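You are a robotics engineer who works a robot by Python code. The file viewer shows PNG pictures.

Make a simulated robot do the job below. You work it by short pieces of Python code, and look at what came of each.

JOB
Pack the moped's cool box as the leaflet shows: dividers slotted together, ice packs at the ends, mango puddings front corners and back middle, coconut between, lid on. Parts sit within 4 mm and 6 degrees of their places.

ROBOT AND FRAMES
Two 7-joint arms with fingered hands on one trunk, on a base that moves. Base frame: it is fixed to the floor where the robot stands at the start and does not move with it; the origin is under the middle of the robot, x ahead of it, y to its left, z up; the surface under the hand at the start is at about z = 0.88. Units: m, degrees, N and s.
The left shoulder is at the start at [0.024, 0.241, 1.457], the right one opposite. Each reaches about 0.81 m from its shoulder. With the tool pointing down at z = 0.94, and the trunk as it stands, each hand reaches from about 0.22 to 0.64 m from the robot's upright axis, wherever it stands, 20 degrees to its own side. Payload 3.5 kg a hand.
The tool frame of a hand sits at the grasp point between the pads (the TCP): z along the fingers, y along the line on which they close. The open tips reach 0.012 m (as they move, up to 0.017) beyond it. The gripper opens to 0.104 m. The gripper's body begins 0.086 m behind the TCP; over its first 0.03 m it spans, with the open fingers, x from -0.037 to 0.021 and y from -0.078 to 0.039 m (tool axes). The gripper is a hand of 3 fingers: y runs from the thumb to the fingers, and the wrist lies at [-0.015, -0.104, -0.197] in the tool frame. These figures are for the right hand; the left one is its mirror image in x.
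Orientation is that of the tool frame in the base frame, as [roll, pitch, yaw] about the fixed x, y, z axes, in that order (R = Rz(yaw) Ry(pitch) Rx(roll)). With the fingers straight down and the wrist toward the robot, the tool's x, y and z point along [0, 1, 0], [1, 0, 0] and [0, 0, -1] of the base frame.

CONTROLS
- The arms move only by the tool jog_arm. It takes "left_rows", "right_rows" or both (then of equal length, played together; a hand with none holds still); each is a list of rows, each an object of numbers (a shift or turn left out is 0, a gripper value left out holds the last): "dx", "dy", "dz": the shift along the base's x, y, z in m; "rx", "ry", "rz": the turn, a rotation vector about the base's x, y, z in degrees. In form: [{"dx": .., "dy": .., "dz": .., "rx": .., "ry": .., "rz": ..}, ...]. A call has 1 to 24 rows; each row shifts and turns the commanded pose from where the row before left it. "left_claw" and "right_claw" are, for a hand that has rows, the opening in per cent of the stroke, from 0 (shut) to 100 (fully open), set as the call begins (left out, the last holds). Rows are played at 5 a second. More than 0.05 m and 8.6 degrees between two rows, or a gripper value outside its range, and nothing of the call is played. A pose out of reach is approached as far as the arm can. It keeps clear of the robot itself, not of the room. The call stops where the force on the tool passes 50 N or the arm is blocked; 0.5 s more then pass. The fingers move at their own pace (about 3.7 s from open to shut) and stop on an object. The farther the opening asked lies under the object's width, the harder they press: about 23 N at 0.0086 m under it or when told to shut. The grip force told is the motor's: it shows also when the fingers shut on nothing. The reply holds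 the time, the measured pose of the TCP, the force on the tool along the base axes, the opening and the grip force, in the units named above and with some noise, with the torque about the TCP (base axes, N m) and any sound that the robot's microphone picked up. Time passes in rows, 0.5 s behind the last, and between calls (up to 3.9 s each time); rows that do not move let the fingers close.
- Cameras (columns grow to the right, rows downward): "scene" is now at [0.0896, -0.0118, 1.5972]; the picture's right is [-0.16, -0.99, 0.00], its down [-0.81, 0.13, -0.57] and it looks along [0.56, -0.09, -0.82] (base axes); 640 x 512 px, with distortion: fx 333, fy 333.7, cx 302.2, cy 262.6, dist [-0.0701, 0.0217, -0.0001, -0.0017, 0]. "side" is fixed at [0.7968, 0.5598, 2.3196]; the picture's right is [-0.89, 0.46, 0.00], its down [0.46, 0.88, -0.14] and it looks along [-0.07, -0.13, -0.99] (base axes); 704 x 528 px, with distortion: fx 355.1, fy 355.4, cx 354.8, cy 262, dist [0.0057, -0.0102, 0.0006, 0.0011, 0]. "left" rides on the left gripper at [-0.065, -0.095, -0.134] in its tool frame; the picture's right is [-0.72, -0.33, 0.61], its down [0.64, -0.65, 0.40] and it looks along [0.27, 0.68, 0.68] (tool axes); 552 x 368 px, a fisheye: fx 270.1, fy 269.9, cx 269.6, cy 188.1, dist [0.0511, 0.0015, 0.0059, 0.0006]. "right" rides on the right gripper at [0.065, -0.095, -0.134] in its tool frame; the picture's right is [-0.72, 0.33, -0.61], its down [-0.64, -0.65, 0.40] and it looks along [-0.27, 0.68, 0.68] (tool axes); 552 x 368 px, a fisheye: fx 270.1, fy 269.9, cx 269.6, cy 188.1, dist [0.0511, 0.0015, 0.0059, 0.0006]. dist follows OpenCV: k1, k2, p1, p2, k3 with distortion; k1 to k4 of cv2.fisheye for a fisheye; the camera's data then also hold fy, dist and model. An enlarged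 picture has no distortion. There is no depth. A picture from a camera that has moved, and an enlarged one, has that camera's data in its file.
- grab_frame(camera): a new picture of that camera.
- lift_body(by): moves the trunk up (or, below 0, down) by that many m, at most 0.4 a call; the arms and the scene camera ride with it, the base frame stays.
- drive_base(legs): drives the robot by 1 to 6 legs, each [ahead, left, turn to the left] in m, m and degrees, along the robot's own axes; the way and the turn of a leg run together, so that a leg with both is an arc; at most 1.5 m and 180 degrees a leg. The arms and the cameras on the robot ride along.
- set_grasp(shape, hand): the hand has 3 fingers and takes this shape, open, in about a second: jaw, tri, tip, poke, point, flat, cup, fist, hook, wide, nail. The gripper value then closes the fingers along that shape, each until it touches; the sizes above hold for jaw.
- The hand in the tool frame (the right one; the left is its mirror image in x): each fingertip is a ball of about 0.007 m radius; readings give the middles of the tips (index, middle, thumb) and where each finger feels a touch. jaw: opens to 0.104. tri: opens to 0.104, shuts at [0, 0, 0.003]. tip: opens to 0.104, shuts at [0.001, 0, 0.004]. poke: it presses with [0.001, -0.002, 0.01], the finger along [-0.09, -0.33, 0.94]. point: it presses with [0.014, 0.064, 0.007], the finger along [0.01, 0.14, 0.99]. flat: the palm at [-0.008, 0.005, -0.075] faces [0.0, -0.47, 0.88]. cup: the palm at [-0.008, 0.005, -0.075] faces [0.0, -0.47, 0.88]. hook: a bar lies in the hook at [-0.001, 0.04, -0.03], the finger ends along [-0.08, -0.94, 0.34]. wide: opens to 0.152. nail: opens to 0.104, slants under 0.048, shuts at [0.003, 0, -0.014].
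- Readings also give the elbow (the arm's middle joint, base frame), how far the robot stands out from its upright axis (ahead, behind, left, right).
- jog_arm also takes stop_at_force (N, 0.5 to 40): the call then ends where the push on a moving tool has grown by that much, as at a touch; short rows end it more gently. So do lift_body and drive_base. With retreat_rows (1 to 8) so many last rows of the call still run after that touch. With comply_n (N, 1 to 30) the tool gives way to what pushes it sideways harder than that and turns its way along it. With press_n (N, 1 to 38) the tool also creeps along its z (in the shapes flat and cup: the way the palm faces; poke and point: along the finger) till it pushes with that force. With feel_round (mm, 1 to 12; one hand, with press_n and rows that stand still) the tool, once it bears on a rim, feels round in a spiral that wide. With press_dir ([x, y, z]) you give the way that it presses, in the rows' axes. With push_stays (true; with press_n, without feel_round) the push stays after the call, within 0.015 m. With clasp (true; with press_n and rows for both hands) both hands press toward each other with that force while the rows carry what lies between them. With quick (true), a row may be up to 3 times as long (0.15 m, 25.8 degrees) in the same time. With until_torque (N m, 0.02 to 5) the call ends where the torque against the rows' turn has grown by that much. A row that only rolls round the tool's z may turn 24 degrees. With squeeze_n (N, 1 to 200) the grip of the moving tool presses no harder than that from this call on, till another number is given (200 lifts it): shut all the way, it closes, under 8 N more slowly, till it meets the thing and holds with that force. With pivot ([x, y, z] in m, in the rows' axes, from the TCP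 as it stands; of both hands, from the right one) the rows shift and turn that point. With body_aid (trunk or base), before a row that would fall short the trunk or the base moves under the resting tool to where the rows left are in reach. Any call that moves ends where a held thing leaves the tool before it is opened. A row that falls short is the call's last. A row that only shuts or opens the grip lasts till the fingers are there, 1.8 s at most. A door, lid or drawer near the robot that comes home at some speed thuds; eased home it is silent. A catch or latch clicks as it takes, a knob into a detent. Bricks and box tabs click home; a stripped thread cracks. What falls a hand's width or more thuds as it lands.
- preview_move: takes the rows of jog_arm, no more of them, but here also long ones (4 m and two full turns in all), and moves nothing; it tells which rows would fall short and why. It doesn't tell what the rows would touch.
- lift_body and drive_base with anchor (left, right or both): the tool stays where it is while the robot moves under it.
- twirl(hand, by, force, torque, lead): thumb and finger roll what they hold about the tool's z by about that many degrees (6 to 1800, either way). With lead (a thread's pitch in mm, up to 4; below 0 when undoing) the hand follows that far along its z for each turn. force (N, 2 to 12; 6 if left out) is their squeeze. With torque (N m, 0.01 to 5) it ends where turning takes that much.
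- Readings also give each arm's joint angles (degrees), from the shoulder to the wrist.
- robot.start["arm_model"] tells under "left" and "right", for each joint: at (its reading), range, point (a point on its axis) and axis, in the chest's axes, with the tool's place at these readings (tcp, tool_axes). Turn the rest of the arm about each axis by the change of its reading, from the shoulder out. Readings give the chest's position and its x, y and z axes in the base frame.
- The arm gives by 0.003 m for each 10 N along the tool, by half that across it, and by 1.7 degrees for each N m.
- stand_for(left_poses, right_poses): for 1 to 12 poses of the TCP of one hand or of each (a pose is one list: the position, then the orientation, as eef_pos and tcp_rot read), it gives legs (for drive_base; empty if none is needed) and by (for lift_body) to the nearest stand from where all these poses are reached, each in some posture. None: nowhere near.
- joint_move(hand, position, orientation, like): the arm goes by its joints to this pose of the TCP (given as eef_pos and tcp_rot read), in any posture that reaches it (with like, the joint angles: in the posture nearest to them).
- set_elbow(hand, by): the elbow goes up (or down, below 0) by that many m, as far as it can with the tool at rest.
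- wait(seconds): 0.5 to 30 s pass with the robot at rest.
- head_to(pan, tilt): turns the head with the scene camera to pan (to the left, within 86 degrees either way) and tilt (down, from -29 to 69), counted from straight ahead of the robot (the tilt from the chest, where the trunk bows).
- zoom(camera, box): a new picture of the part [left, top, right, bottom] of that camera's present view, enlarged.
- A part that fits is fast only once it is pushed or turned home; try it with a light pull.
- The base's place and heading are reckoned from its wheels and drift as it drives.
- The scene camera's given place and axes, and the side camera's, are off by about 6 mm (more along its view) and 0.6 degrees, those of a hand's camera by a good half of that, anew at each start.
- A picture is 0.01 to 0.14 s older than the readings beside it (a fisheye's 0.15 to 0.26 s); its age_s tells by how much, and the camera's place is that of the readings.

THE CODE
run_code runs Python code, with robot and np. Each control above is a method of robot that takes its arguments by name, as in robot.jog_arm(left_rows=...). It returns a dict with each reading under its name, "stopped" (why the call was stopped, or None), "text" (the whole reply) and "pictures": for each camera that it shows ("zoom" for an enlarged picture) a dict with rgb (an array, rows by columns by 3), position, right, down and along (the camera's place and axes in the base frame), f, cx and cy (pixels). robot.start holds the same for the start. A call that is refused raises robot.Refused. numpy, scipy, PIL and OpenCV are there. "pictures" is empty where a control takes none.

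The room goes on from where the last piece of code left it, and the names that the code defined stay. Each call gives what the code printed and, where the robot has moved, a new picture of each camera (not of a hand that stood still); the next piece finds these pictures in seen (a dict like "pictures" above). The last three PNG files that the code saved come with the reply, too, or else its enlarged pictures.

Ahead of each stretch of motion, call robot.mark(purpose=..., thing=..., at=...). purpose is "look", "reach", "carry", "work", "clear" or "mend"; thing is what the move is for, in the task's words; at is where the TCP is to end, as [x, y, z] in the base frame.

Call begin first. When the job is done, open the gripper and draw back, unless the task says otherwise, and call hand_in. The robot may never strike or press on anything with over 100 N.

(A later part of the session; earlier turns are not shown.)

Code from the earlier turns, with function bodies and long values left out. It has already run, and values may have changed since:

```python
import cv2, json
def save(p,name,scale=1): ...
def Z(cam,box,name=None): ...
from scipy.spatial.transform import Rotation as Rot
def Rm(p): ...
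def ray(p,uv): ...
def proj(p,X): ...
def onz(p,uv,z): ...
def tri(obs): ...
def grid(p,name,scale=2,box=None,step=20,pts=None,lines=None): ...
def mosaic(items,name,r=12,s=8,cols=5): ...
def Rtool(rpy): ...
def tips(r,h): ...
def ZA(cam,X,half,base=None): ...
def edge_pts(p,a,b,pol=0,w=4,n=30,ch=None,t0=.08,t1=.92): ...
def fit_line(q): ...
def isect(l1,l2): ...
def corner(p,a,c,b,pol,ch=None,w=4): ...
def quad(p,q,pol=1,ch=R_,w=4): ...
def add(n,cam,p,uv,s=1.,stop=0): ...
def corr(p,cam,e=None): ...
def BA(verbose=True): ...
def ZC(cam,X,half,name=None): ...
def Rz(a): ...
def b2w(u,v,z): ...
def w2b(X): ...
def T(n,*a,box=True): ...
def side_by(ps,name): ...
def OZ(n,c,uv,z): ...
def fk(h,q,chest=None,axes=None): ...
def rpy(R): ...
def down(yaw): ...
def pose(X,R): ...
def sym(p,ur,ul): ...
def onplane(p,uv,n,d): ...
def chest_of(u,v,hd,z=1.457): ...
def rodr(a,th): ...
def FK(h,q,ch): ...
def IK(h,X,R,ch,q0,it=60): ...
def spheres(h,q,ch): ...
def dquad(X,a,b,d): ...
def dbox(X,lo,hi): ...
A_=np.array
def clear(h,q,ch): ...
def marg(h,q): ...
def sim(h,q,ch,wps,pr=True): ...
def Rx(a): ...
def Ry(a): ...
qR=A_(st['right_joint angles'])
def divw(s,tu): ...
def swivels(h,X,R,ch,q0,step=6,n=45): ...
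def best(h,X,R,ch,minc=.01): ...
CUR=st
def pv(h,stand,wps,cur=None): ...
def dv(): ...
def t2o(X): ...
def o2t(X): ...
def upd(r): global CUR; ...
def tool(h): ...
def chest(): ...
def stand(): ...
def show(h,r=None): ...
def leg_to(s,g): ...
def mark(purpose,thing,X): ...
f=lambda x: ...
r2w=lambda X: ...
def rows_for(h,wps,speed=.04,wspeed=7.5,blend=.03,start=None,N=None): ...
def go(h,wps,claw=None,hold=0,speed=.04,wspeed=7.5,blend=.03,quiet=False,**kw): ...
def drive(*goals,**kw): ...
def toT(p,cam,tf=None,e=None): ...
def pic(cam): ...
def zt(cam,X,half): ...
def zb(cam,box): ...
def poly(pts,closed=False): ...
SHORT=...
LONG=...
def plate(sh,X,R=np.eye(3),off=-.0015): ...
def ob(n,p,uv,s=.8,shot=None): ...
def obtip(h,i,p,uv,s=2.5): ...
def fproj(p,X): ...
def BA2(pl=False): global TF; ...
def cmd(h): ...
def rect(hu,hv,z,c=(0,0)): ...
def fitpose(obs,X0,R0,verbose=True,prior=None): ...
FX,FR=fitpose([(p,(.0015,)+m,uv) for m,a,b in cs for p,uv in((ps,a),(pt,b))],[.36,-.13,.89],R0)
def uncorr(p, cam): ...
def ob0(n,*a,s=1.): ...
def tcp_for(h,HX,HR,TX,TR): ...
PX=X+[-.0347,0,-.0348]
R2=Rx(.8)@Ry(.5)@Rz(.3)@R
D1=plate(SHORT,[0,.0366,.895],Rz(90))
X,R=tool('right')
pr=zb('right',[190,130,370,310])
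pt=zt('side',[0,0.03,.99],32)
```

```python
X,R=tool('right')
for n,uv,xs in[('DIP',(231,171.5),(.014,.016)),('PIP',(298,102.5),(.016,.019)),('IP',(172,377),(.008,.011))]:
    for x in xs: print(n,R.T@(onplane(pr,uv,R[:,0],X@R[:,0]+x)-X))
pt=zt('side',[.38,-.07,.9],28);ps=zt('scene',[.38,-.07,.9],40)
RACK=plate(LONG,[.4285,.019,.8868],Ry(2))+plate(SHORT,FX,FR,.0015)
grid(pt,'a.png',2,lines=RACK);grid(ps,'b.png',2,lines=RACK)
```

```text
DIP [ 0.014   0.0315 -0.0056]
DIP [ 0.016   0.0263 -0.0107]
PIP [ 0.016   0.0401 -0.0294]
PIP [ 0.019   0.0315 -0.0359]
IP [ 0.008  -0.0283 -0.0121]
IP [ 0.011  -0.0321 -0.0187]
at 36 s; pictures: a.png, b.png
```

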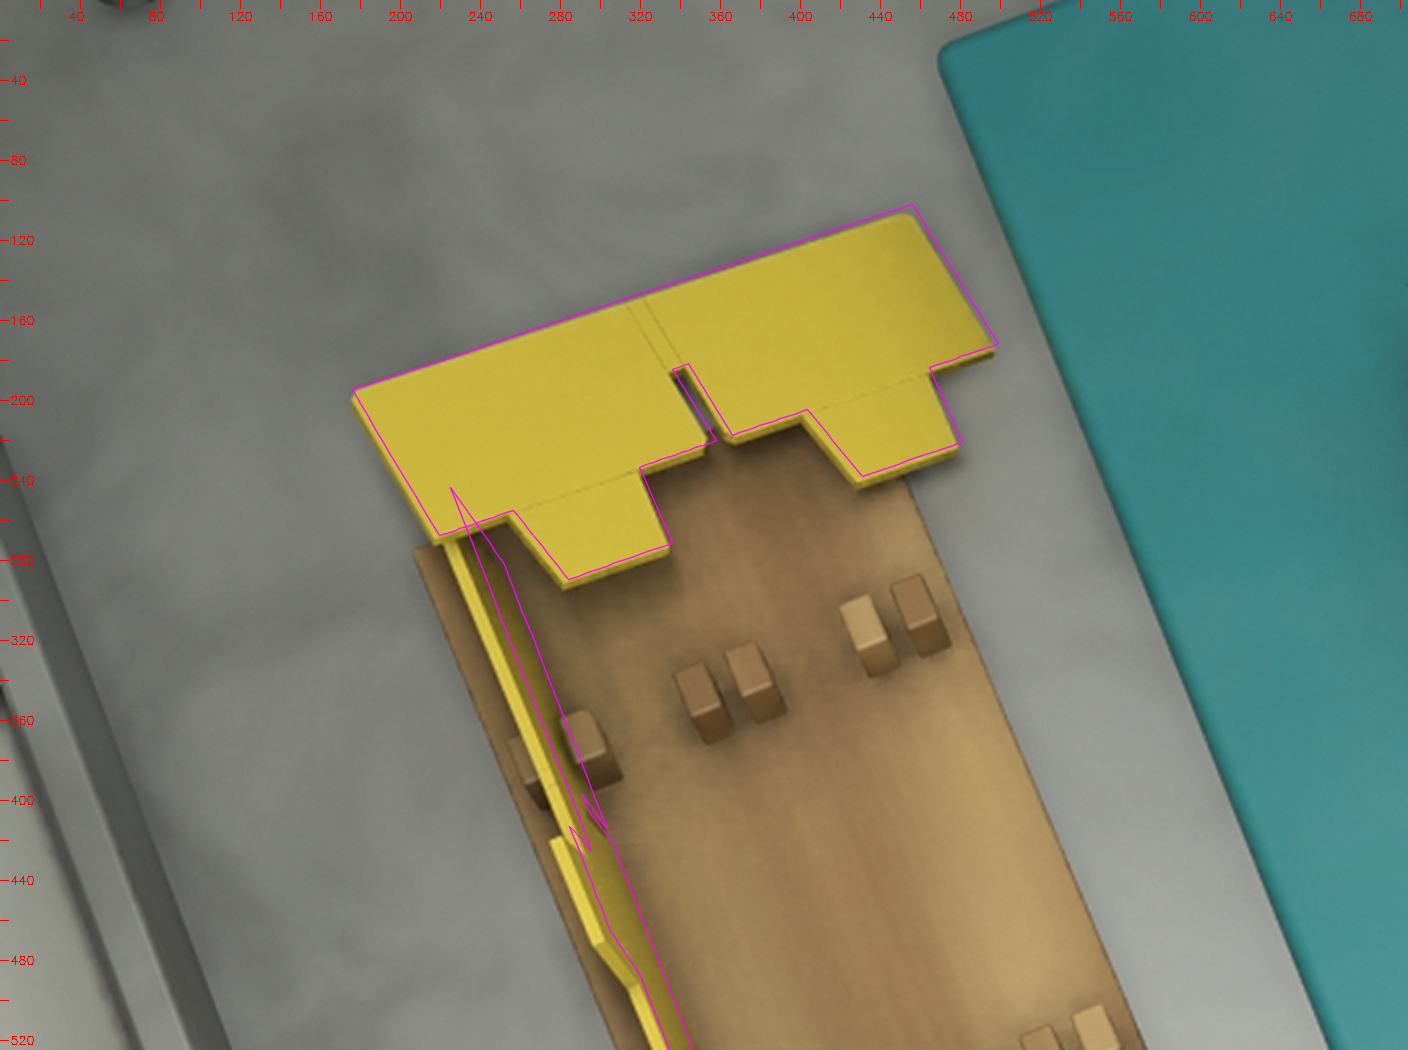

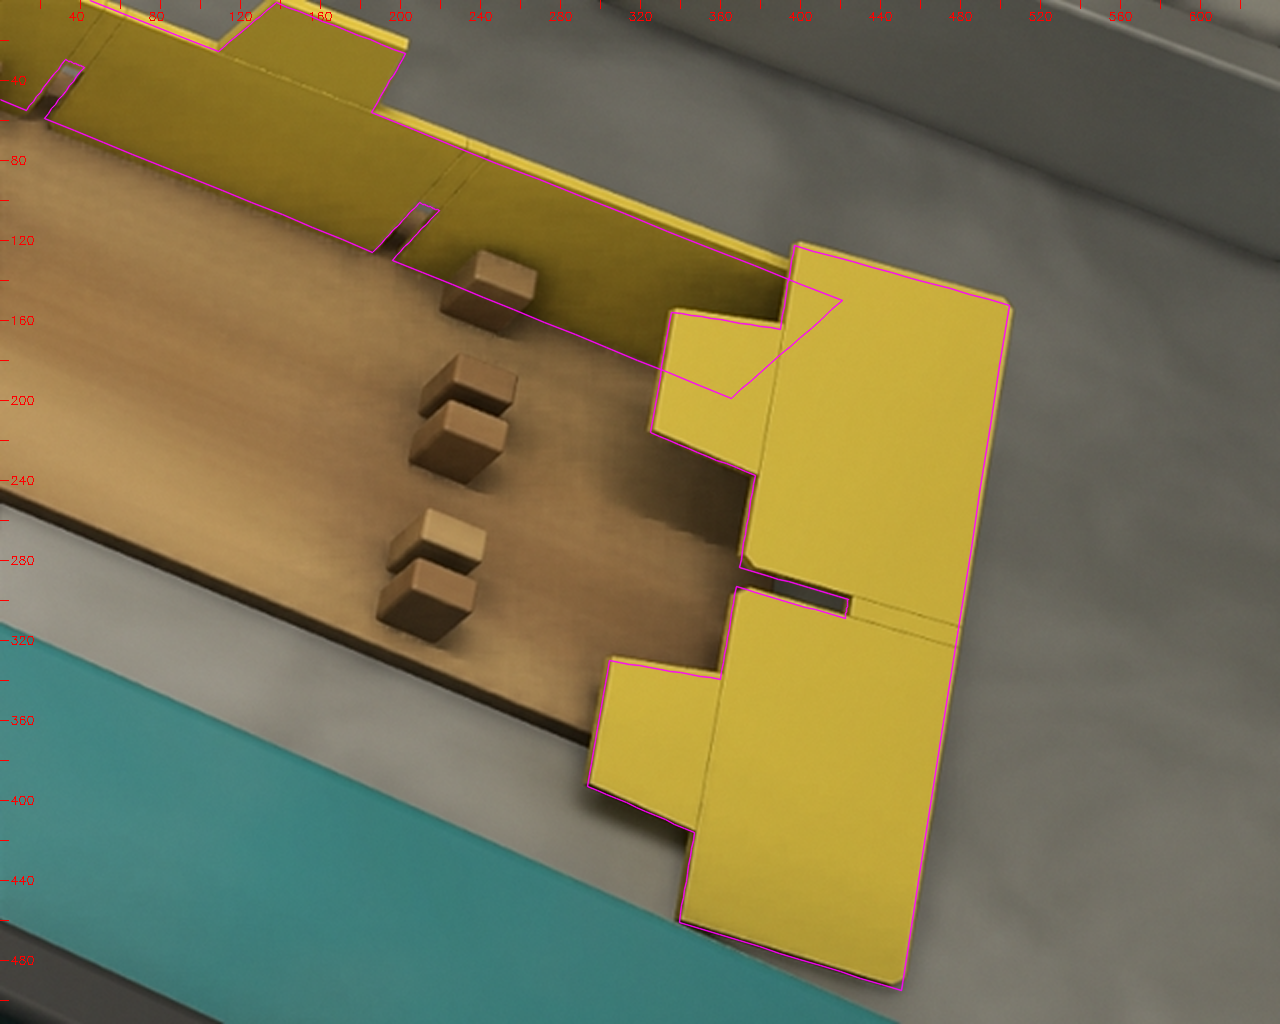

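```python
from scipy.spatial import cKDTree
print('blockM',tri([(ps,(243,186)),(pt,(349,343))]),'blockM2',tri([(ps,(237,210)),(pt,(375,332))]),'blockL',tri([(ps,(253,133)),(pt,(292,366))]))
def cloud(sh,X,R):
    pg=A_(sh,np.float32)*1000;g=[(a,b) for a in np.arange(-107,107.1,.8) for b in np.arange(0,60.1,.8) if cv2.pointPolygonTest(pg,(float(a),float(b)),False)>=0]
    g=A_(g)/1000;return np.vstack([np.c_[np.full(len(g),n),g] for n in(-.0015,0,.0015)])@R.T+A_(X)
FX=FX+[.0004,.0005,-.0004]
KF=cKDTree(cloud(SHORT,FX,FR));KL=cKDTree(cloud(LONG,[.4295,.019,.886],Ry(2)))
def fing(w=.024,s=1):
    d=(w-.024)/2;o=[]
    for nm,ch_,rs in[('idx',[(.006,.0195+d,.0036),(.0075,.028+.85*d,-.009),(.0095,.036+.6*d,-.032),(.01,.025,-.075)],(.007,.008,.0088,.01)),('mid',[(-.011,.0195+d,.0034),(-.0105,.031+.85*d,-.007),(-.01,.042+.6*d,-.029),(-.009,.03,-.075)],(.007,.008,.0088,.01)),('th',[(0,-.02-d,.003),(0,-.03-.85*d,-.015),(-.003,-.04-.55*d,-.045),(-.005,-.035,-.085)],(.0075,.009,.013,.02))]:
        for i in range(3):
            for t in np.linspace(0,1,6):o.append((nm+str(i),(A_(ch_[i])*(1-t)+A_(ch_[i+1])*t)*[s,1,1],rs[i]*(1-t)+rs[i+1]*t))
    return o
def fclear(X,R,w):
    F=fing(w);Pp=A_([f[1] for f in F])@R.T+X;rr=A_([f[2] for f in F]);out={}
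    for k,d in{'plate':KF.query(Pp)[0],'L':KL.query(Pp)[0],'board':Pp[:,2]-.8865,'blk':np.minimum(dbox(Pp,[.378,-.042,.88],[.400,-.031,.903]),dbox(Pp,[.418,-.042,.88],[.44,-.031,.903]))}.items():
        e=d-rr;out[k]=(round(float(e.min()*1000),1),F[e.argmin()][0])
    return out
e0=FX+FR@[0,-.07,0]
def regrasp(beta,a,b,skew=1.):
    ax=FR@A_([0,.133,.028*skew]);ax/=np.linalg.norm(ax);D=Rot.from_rotvec(ax*np.radians(beta)).as_matrix();R2=D@FR
    Rt=np.c_[-R2[:,1],-R2[:,0],-R2[:,2]];Rt=Rot.from_matrix(Rt).as_matrix()
    return FX+FR@[0,a,b]-Rt[:,2]*.0035,Rt
for beta in(40,48):
  for skew in(0,1):
    for a in(.028,.033):
      for w in(.024,.030):
        G,GR=regrasp(beta,a,.027,skew)
        print(beta,skew,a,w,fclear(G,GR,w),'| out',fclear(G+FR[:,2]*.03,GR,w))
```

```text
blockM (array([ 0.3951, -0.0358,  0.9031]), [0.6, 0.6]) blockM2 (array([ 0.3824, -0.0359,  0.9034]), [0.3, 0.3]) blockL (array([ 0.4225, -0.0348,  0.904 ]), [0.5, 0.5])
40 0 0.028 0.024 {'plate': (1.9, 'idx1'), 'L': (10.4, 'mid0'), 'board': (4.8, 'idx0'), 'blk': (-3.7, 'mid1')} | out {'plate': (6.6, 'th0'), 'L': (15.2, 'mid0'), 'board': (4.8, 'idx0'), 'blk': (-8.2, 'idx1')}
40 0 0.028 0.03 {'plate': (3.9, 'idx1'), 'L': (9.9, 'mid0'), 'board': (2.6, 'idx0'), 'blk': (-4.9, 'idx1')} | out {'plate': (8.9, 'th0'), 'L': (14.6, 'mid0'), 'board': (2.7, 'idx0'), 'blk': (-8.2, 'idx1')}
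40 0 0.033 0.024 {'plate': (0.9, 'idx1'), 'L': (5.8, 'mid0'), 'board': (6.5, 'idx0'), 'blk': (-2.3, 'idx1')} | out {'plate': (6.6, 'th0'), 'L': (10.6, 'mid0'), 'board': (6.5, 'idx0'), 'blk': (-8.2, 'idx1')}
40 0 0.033 0.03 {'plate': (3.1, 'idx1'), 'L': (5.3, 'mid0'), 'board': (4.3, 'idx0'), 'blk': (-4.1, 'idx1')} | out {'plate': (8.9, 'th0'), 'L': (10.1, 'mid0'), 'board': (4.3, 'idx0'), 'blk': (-8.2, 'idx1')}
40 1 0.028 0.024 {'plate': (2.8, 'idx1'), 'L': (12.4, 'mid0'), 'board': (4.5, 'idx0'), 'blk': (-7.6, 'mid1')} | out {'plate': (6.6, 'th0'), 'L': (17.1, 'mid0'), 'board': (4.6, 'idx0'), 'blk': (-8.2, 'idx1')}
40 1 0.028 0.03 {'plate': (4.7, 'idx1'), 'L': (12.2, 'mid0'), 'board': (2.4, 'idx0'), 'blk': (-8.8, 'mid1')} | out {'plate': (8.9, 'th0'), 'L': (17.0, 'mid0'), 'board': (2.4, 'idx0'), 'blk': (-8.2, 'idx1')}
40 1 0.033 0.024 {'plate': (0.3, 'idx1'), 'L': (7.8, 'mid0'), 'board': (6.2, 'idx0'), 'blk': (-3.7, 'mid1')} | out {'plate': (6.6, 'th0'), 'L': (12.6, 'mid0'), 'board': (6.3, 'idx0'), 'blk': (-8.2, 'idx1')}
40 1 0.033 0.03 {'plate': (2.5, 'idx1'), 'L': (7.6, 'mid0'), 'board': (4.1, 'idx0'), 'blk': (-4.3, 'mid1')} | out {'plate': (8.9, 'th0'), 'L': (12.4, 'mid0'), 'board': (4.1, 'idx0'), 'blk': (-8.2, 'idx1')}
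48 0 0.028 0.024 {'plate': (-1.2, 'idx1'), 'L': (11.4, 'mid0'), 'board': (6.6, 'idx0'), 'blk': (1.5, 'mid1')} | out {'plate': (4.8, 'th0'), 'L': (16.2, 'mid0'), 'board': (6.6, 'idx0'), 'blk': (-7.9, 'idx0')}
48 0 0.028 0.03 {'plate': (0.4, 'idx1'), 'L': (11.0, 'mid0'), 'board': (4.7, 'idx0'), 'blk': (-0.0, 'mid1')} | out {'plate': (6.8, 'th0'), 'L': (15.8, 'mid0'), 'board': (4.7, 'idx0'), 'blk': (-8.0, 'idx0')}
48 0 0.033 0.024 {'plate': (-2.6, 'idx1'), 'L': (6.8, 'mid0'), 'board': (8.2, 'idx0'), 'blk': (3.9, 'idx1')} | out {'plate': (4.8, 'th0'), 'L': (11.6, 'mid0'), 'board': (8.3, 'idx0'), 'blk': (-7.0, 'idx0')}
48 0 0.033 0.03 {'plate': (-0.6, 'idx1'), 'L': (6.4, 'mid0'), 'board': (6.4, 'idx0'), 'blk': (2.1, 'idx1')} | out {'plate': (6.8, 'th0'), 'L': (11.2, 'mid0'), 'board': (6.4, 'idx0'), 'blk': (-7.9, 'idx0')}
48 1 0.028 0.024 {'plate': (0.4, 'idx1'), 'L': (13.7, 'mid0'), 'board': (6.5, 'idx0'), 'blk': (-1.7, 'mid1')} | out {'plate': (4.8, 'th0'), 'L': (18.5, 'mid0'), 'board': (6.5, 'idx0'), 'blk': (-8.0, 'idx0')}
48 1 0.028 0.03 {'plate': (1.9, 'idx1'), 'L': (13.8, 'mid0'), 'board': (4.4, 'idx0'), 'blk': (-3.5, 'mid1')} | out {'plate': (6.8, 'th0'), 'L': (18.5, 'mid0'), 'board': (4.4, 'idx0'), 'blk': (-8.0, 'idx0')}
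48 1 0.033 0.024 {'plate': (-3.0, 'idx1'), 'L': (9.1, 'mid0'), 'board': (8.1, 'idx0'), 'blk': (0.0, 'mid1')} | out {'plate': (4.8, 'th0'), 'L': (13.9, 'mid0'), 'board': (8.2, 'idx0'), 'blk': (-6.9, 'idx0')}
48 1 0.033 0.03 {'plate': (-1.2, 'idx1'), 'L': (9.2, 'mid0'), 'board': (6.1, 'idx0'), 'blk': (-1.5, 'mid1')} | out {'plate': (6.8, 'th0'), 'L': (14.0, 'mid0'), 'board': (6.1, 'idx0'), 'blk': (-8.0, 'idx0')}
at 36 s; pictures: none, as the robot has not moved
```

```python
def ballpose(beta,a,bb,nn,skew,w):
    _,Rt=regrasp(beta,a,.027,skew);return FX+FR@[nn,a,bb]-Rt@[-.0025,.0195+(w-.024)/2,.0035],Rt
for skew,a in[(0,.036),(.5,.037),(1,.038),(.5,.04)]:
  for beta in(42,48,55):
    o=[]
    for bb in(.075,.068,.062,.056,.05,.046,.042,.038):
        c=[(min(v[0] for v in fclear(*ballpose(beta,a,bb,nn,skew,.024),.024).values()),nn) for nn in np.arange(-.02,.004,.001)]
        m=max(c);o.append((bb,round(float(m[1])*1000),m[0]))
    print(skew,a,beta,o)
```

```text
0 0.036 42 [(0.075, 3, 7.3), (0.068, 3, 1.1), (0.062, -7, -1.2), (0.056, -9, -0.7), (0.05, -10, -0.6), (0.046, -12, -0.4), (0.042, -13, -0.5), (0.038, -15, -0.4)]
0 0.036 48 [(0.075, 3, 7.7), (0.068, -4, 1.3), (0.062, -8, -0.4), (0.056, -10, -0.1), (0.05, -13, 0.3), (0.046, -15, 0.3), (0.042, -17, 0.2), (0.038, -18, -0.5)]
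0 0.036 55 [(0.075, 3, 8.0), (0.068, -5, 1.7), (0.062, -9, 0.5), (0.056, -12, 1.0), (0.05, -14, 0.1), (0.046, -15, -1.5), (0.042, -17, -2.9), (0.038, -18, -3.9)]
0.5 0.037 42 [(0.075, 3, 7.8), (0.068, 3, 1.0), (0.062, -8, -1.0), (0.056, -10, -0.8), (0.05, -11, -0.4), (0.046, -12, -0.3), (0.042, -14, -0.2), (0.038, -16, -0.1)]
0.5 0.037 48 [(0.075, 3, 7.8), (0.068, -5, 1.2), (0.062, -9, -0.3), (0.056, -11, 0.2), (0.05, -14, 0.5), (0.046, -16, 0.4), (0.042, -18, 0.0), (0.038, -19, -1.0)]
0.5 0.037 55 [(0.075, 3, 7.7), (0.068, -7, 1.7), (0.062, -10, 0.8), (0.056, -13, 1.0), (0.05, -14, -0.7), (0.046, -16, -1.7), (0.042, -17, -3.2), (0.038, -18, -4.5)]
1 0.038 42 [(0.075, 3, 7.7), (0.068, 3, 0.9), (0.062, -9, -1.1), (0.056, -10, -0.7), (0.05, -12, -0.1), (0.046, -13, -0.1), (0.042, -15, -0.2), (0.038, -17, -0.2)]
1 0.038 48 [(0.075, 3, 7.6), (0.068, -6, 1.1), (0.062, -10, -0.3), (0.056, -12, 0.5), (0.05, -14, 0.6), (0.046, -16, 0.3), (0.042, -18, -0.0), (0.038, -19, -1.1)]
1 0.038 55 [(0.075, 3, 7.5), (0.068, -8, 1.8), (0.062, -11, 0.9), (0.056, -14, 0.5), (0.05, -15, -0.5), (0.046, -16, -2.3), (0.042, -18, -3.5), (0.038, -19, -4.6)]
0.5 0.04 42 [(0.075, 3, 7.8), (0.068, -5, 1.3), (0.062, -8, -0.8), (0.056, -10, -0.1), (0.05, -12, 0.0), (0.046, -13, 0.5), (0.042, -15, 0.1), (0.038, -16, -0.1)]
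0.5 0.04 48 [(0.075, 3, 7.8), (0.068, -6, 1.6), (0.062, -9, 0.1), (0.056, -12, 0.5), (0.05, -14, 1.2), (0.046, -16, 0.9), (0.042, -18, 0.0), (0.038, -19, -1.0)]
0.5 0.04 55 [(0.075, 3, 7.7), (0.068, -7, 2.0), (0.062, -10, 0.9), (0.056, -13, 1.0), (0.05, -14, -0.7), (0.046, -16, -1.7), (0.042, -17, -3.2), (0.038, -18, -4.5)]
at 36 s; pictures: none, as the robot has not moved
```

```python
beta,a,skew=56,.0375,.8
PATH=[(.078,.03),(.073,.003),(.068,-.007),(.062,-.0105),(.055,-.0125)]
for bb,nn in PATH:
    G,GR=ballpose(beta,a,bb,nn,skew,.024);print(bb,nn,G,fclear(G,GR,.024))
print(GR)
s=stand()
for z in(1.503,1.47,1.45,1.43):
    ch=chest_of(s[0],s[1],s[2],z);print(z,np.linalg.norm(FK('right',qR,ch)[2][1]-(G+GR@[-.015,-.104,-.197])))
    wps=[('mid',[.25,-.05,1.02],down(95)),('hover',ballpose(beta,a,.078,.03,skew,.024)[0],GR),('G',G,GR)]
    print(pv('right',(s[0],s[1],s[2],z),wps)[:300]);print(best('right',G,GR,ch))
```

```text
0.078 0.03 [ 0.3868 -0.0592  0.9594] {'plate': (26.2, 'mid0'), 'L': (32.1, 'mid0'), 'board': (50.6, 'idx0'), 'blk': (34.4, 'idx0')}
0.073 0.003 [ 0.3966 -0.0627  0.9339] {'plate': (5.6, 'idx0'), 'L': (15.6, 'mid0'), 'board': (25.2, 'idx0'), 'blk': (10.3, 'idx0')}
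0.068 -0.007 [ 0.4007 -0.0671  0.9245] {'plate': (1.6, 'idx0'), 'L': (11.2, 'mid0'), 'board': (15.8, 'idx0'), 'blk': (2.5, 'idx0')}
0.062 -0.0105 [ 0.4028 -0.0728  0.9212] {'plate': (0.7, 'idx0'), 'L': (8.9, 'mid0'), 'board': (12.5, 'idx0'), 'blk': (1.2, 'idx0')}
0.055 -0.0125 [ 0.4046 -0.0796  0.9193] {'plate': (-0.6, 'idx0'), 'L': (7.1, 'mid0'), 'board': (10.6, 'idx0'), 'blk': (3.6, 'idx1')}
[[-0.9525 -0.0726  0.2958]
 [-0.2269  0.817  -0.5301]
 [-0.2032 -0.572  -0.7946]]
1.503 0.6014634871436113
right hand would fall short: row 3 (row 3: the arm is stretched; short by 0.024 m and 0.0 degrees; the last pose is in reach with the trunk moved by -0.15 m; with body_aid the robot looks for a place from which the rows are in reach)
None
1.47 0.5820646116699443
every row is in reach
(16.0, (0.073, 'hand', 'table'), array([  36.8237,   41.0407,  -32.1483,   18.2651,   67.0401,  -48.1096, -103.4815]))
1.45 0.5709155782483808
every row is in reach
(33.0, (0.073, 'hand', 'table'), array([ 30.0345,  47.1743, -31.8857,  34.8143,  65.3115, -52.1317, -92.7442]))
1.43 0.5602588534016066
every row is in reach
(42.0, (0.073, 'hand', 'table'), array([ 26.9721,  50.9632, -30.8784,  43.502 ,  64.6365, -55.0407, -87.5718]))
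at 36 s; pictures: scene, side
```

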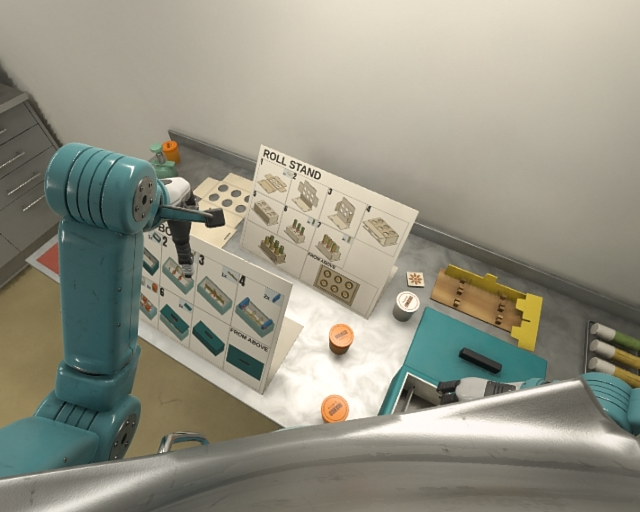

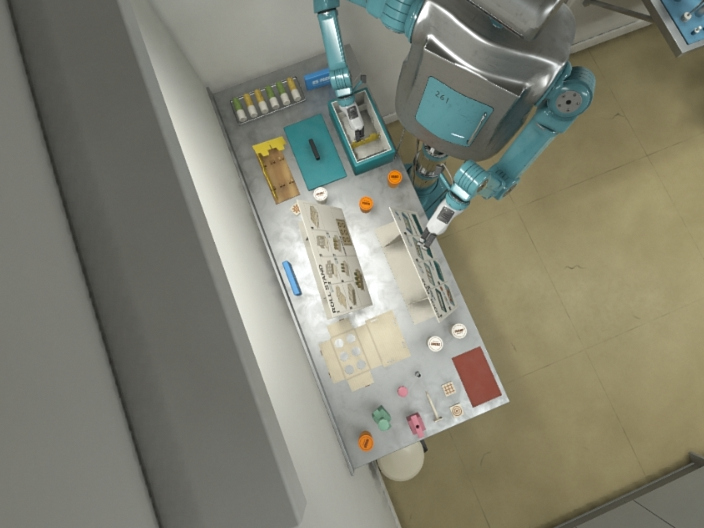

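```python
mark('mend','fallen short divider',G)
H0=ballpose(beta,a,.076,.02,skew,.024)[0]
r=go('right',[([.2,-.02,1.04],Rot.from_matrix(A_([down(90),GR])).mean().as_matrix()),(H0+[0,0,.062],GR)])
if not r['stopped']:
    r=upd(robot.lift_body(by=-.06));show('right',r);show('left')
def look_fallen():
    global pr,pt,ps
    X,R=tool('right');T_=[o2t(t) for t in tips(CUR,'right')]
    L=plate(LONG,[.4295,.019,.886],Ry(2))+plate(SHORT,FX,FR,.0015)
    pr=zt('right',[.39,-.08,.91],85);grid(pr,'a.png',2,lines=L,pts=proj(pr,T_))
    pt=zt('side',[.38,-.07,.92],28);grid(pt,'b.png',2,lines=L,pts=proj(pt,T_))
    ps=zt('scene',[.38,-.07,.92],40);grid(ps,'c.png',2,lines=L,pts=proj(ps,T_))
look_fallen()
```

```text
right tcp [ 0.3915 -0.0601  1.0117] rot [-13.8  34.6  95.3] F [ 0.1  0.5 -0.5] T [ 0.01 -0.01 -0.04] w 0.024 0.1 q [ 22.  54. -29.  58.  62. -59. -77.] (0.121, 'wrist', 'back') t 38.2
   stopped: None {"right joints allow a turn about the tool's z of": [170.0, -30.0]}
right tcp [ 0.3918 -0.0606  0.9519] rot [-14.2  35.1  95. ] F [0.3 0.8 0.6] T [-0.    0.04 -0.02] w 0.024 0.1 q [ 19.  53. -24.  59.  58. -61. -77.] (0.105, 'hand', 'table') t 39.5
left tcp [-0.0093  0.531   1.203 ] rot [ 0.1  0.  38. ] F [-0.6  0.1  1.1] T [-0.01 -0.02  0.01] w 0.1037 0.0 q [  24.   -4.  -21.  126.   -9. -114.   16.] (0.123, 'hand', 'cool') t 39.5
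at 40 s; pictures: scene, right, left, side, a.png, b.png, c.png
```

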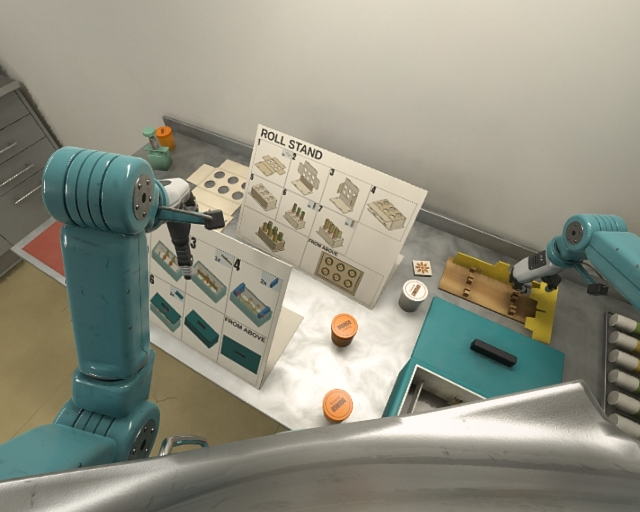

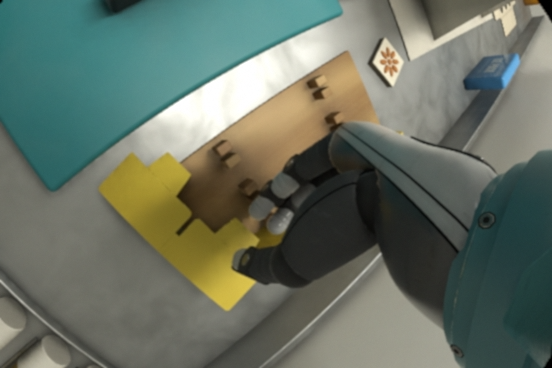

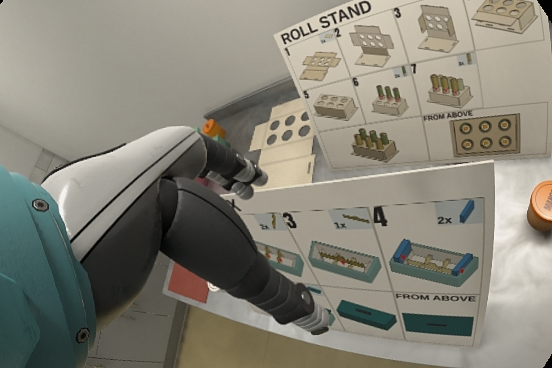

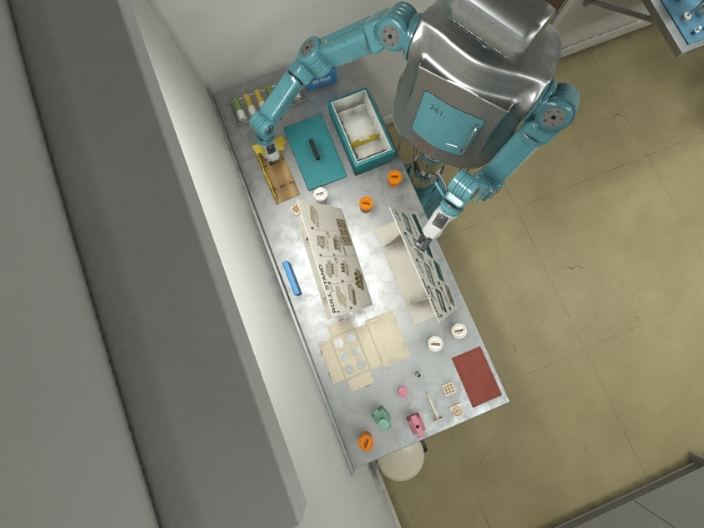

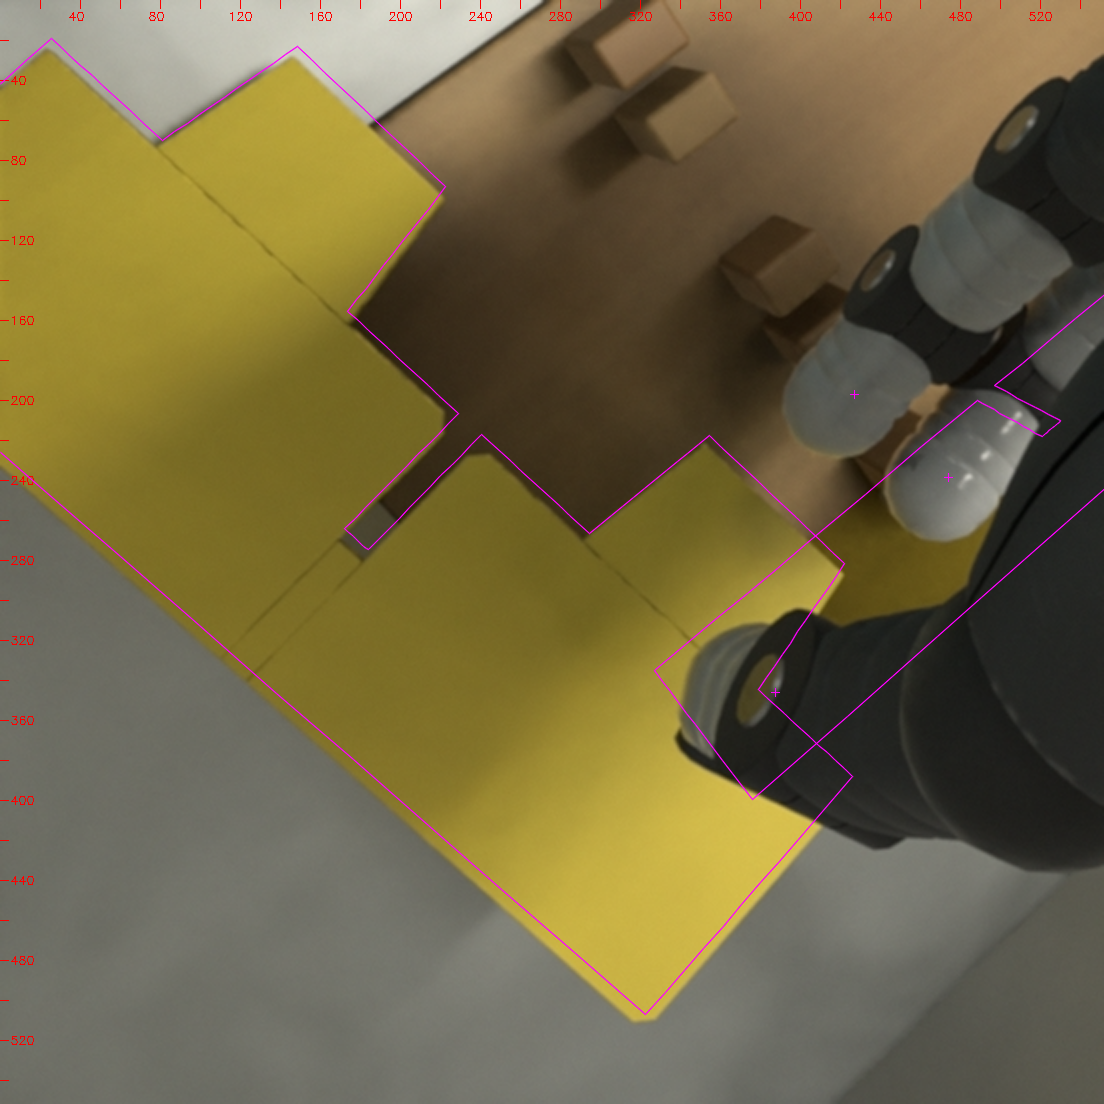

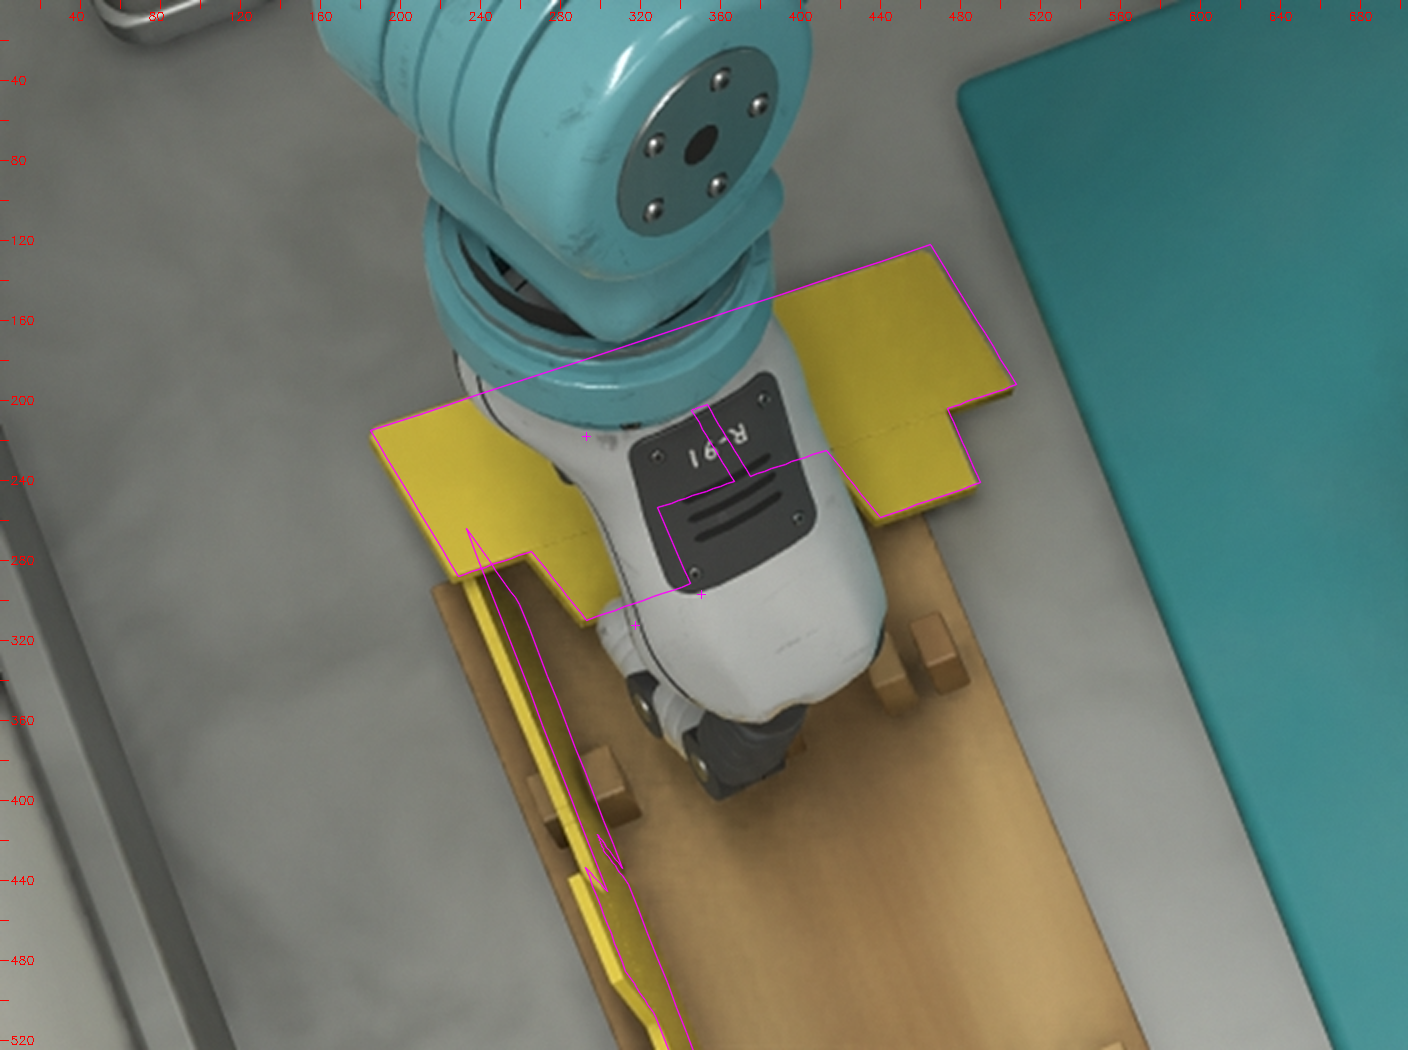

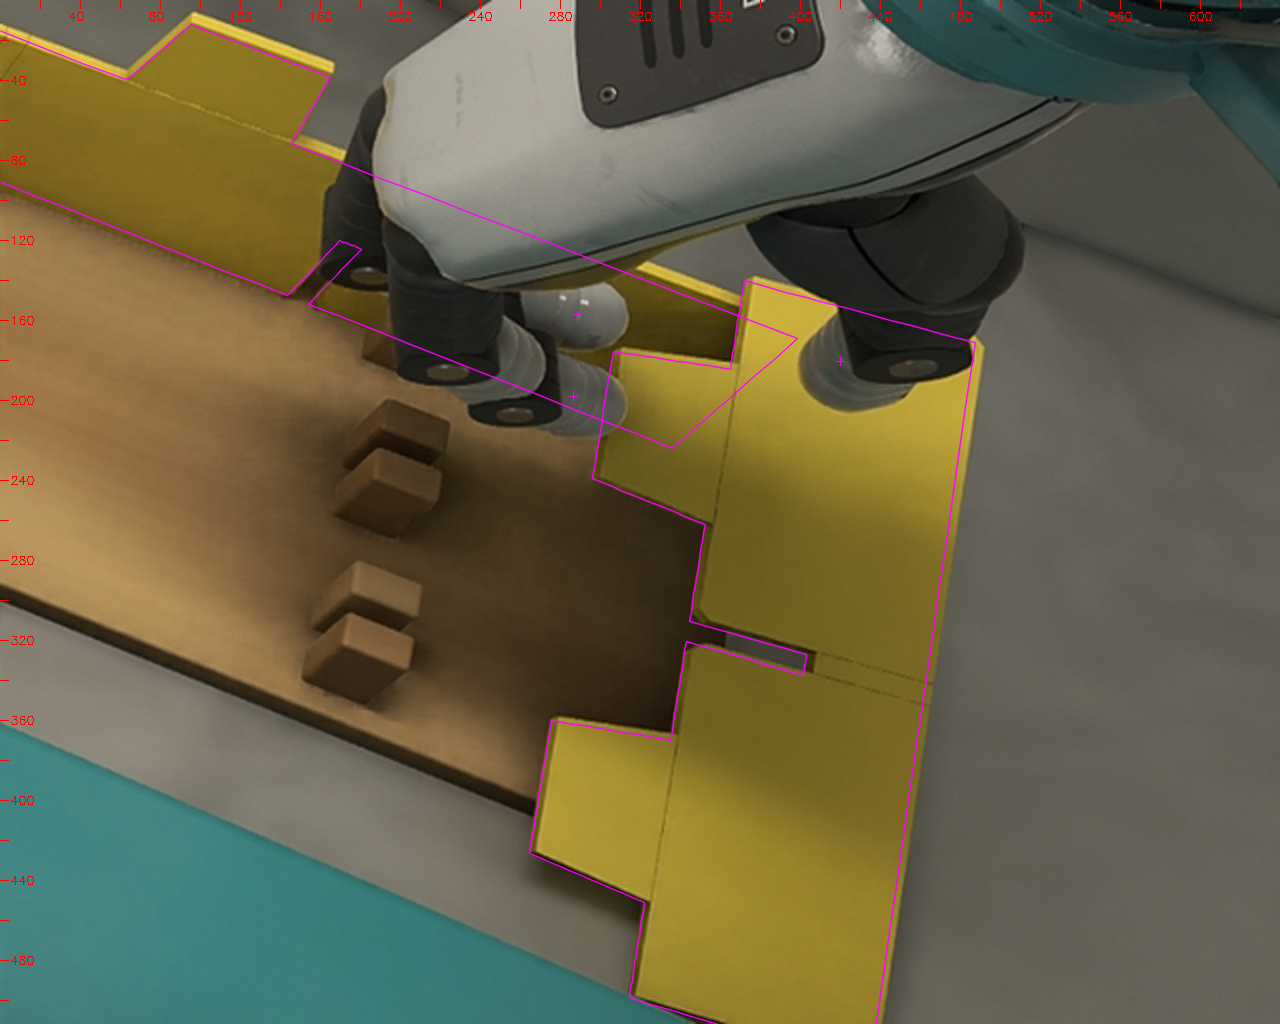

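```python
X,R=tool('right')
for n,u1,u2 in[('DIP',(439,135),(258.5,207.5)),('PIP',(508,64),(223,186)),('IP',(380,345),(456,184)),('ball',(419,201),(293,199)),('ballm',(471,243),(295,157))]:
    Y,e=tri([(pr,u1),(ps,u2)]);print(n,R.T@(Y-X),e)
wp=[(ballpose(beta,a,bb,nn,skew,.024)[0],GR,.004) for bb,nn in[(.073,.003),(.0685,-.007),(.062,-.011),(.055,-.013)]]
r=go('right',wp,blend=.015,stop_at_force=3)
X,R=tool('right');print(FR.T@(X+R@[-.0025,.0195,.0035]-FX),CUR['right_fingertips'])
look_fallen()
```

```text
DIP [ 0.0152  0.0262 -0.0086] [0.1, 0.1]
PIP [ 0.0173  0.0335 -0.0327] [0.3, 0.3]
IP [ 0.0091 -0.0316 -0.0154] [0.3, 0.3]
ball [0.0066 0.0174 0.0041] [0.4, 0.4]
ballm [-0.0101  0.0167  0.0027] [0.1, 0.1]
right tcp [ 0.4049 -0.0791  0.9196] rot [-14.8  34.8  94.9] F [-0.1  0.8 -0.1] T [-0.02 -0.01  0.  ] w 0.024 0.1 q [ 25.  48. -24.  42.  59. -55. -89.] (0.072, 'hand', 'table') t 42.6
   stopped: None {'right_touch': [None, None, [-0.001, -0.016, 0.0088]], "right joints allow a turn about the tool's z of": [150.0, -10.0]}
[-0.0124  0.0381  0.0555] [[0.0059, 0.0195, 0.0036], [-0.0105, 0.0189, 0.0033], [0.0, -0.0211, 0.0032]]
at 43 s; pictures: scene, right, side, a.png, b.png, c.png
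```

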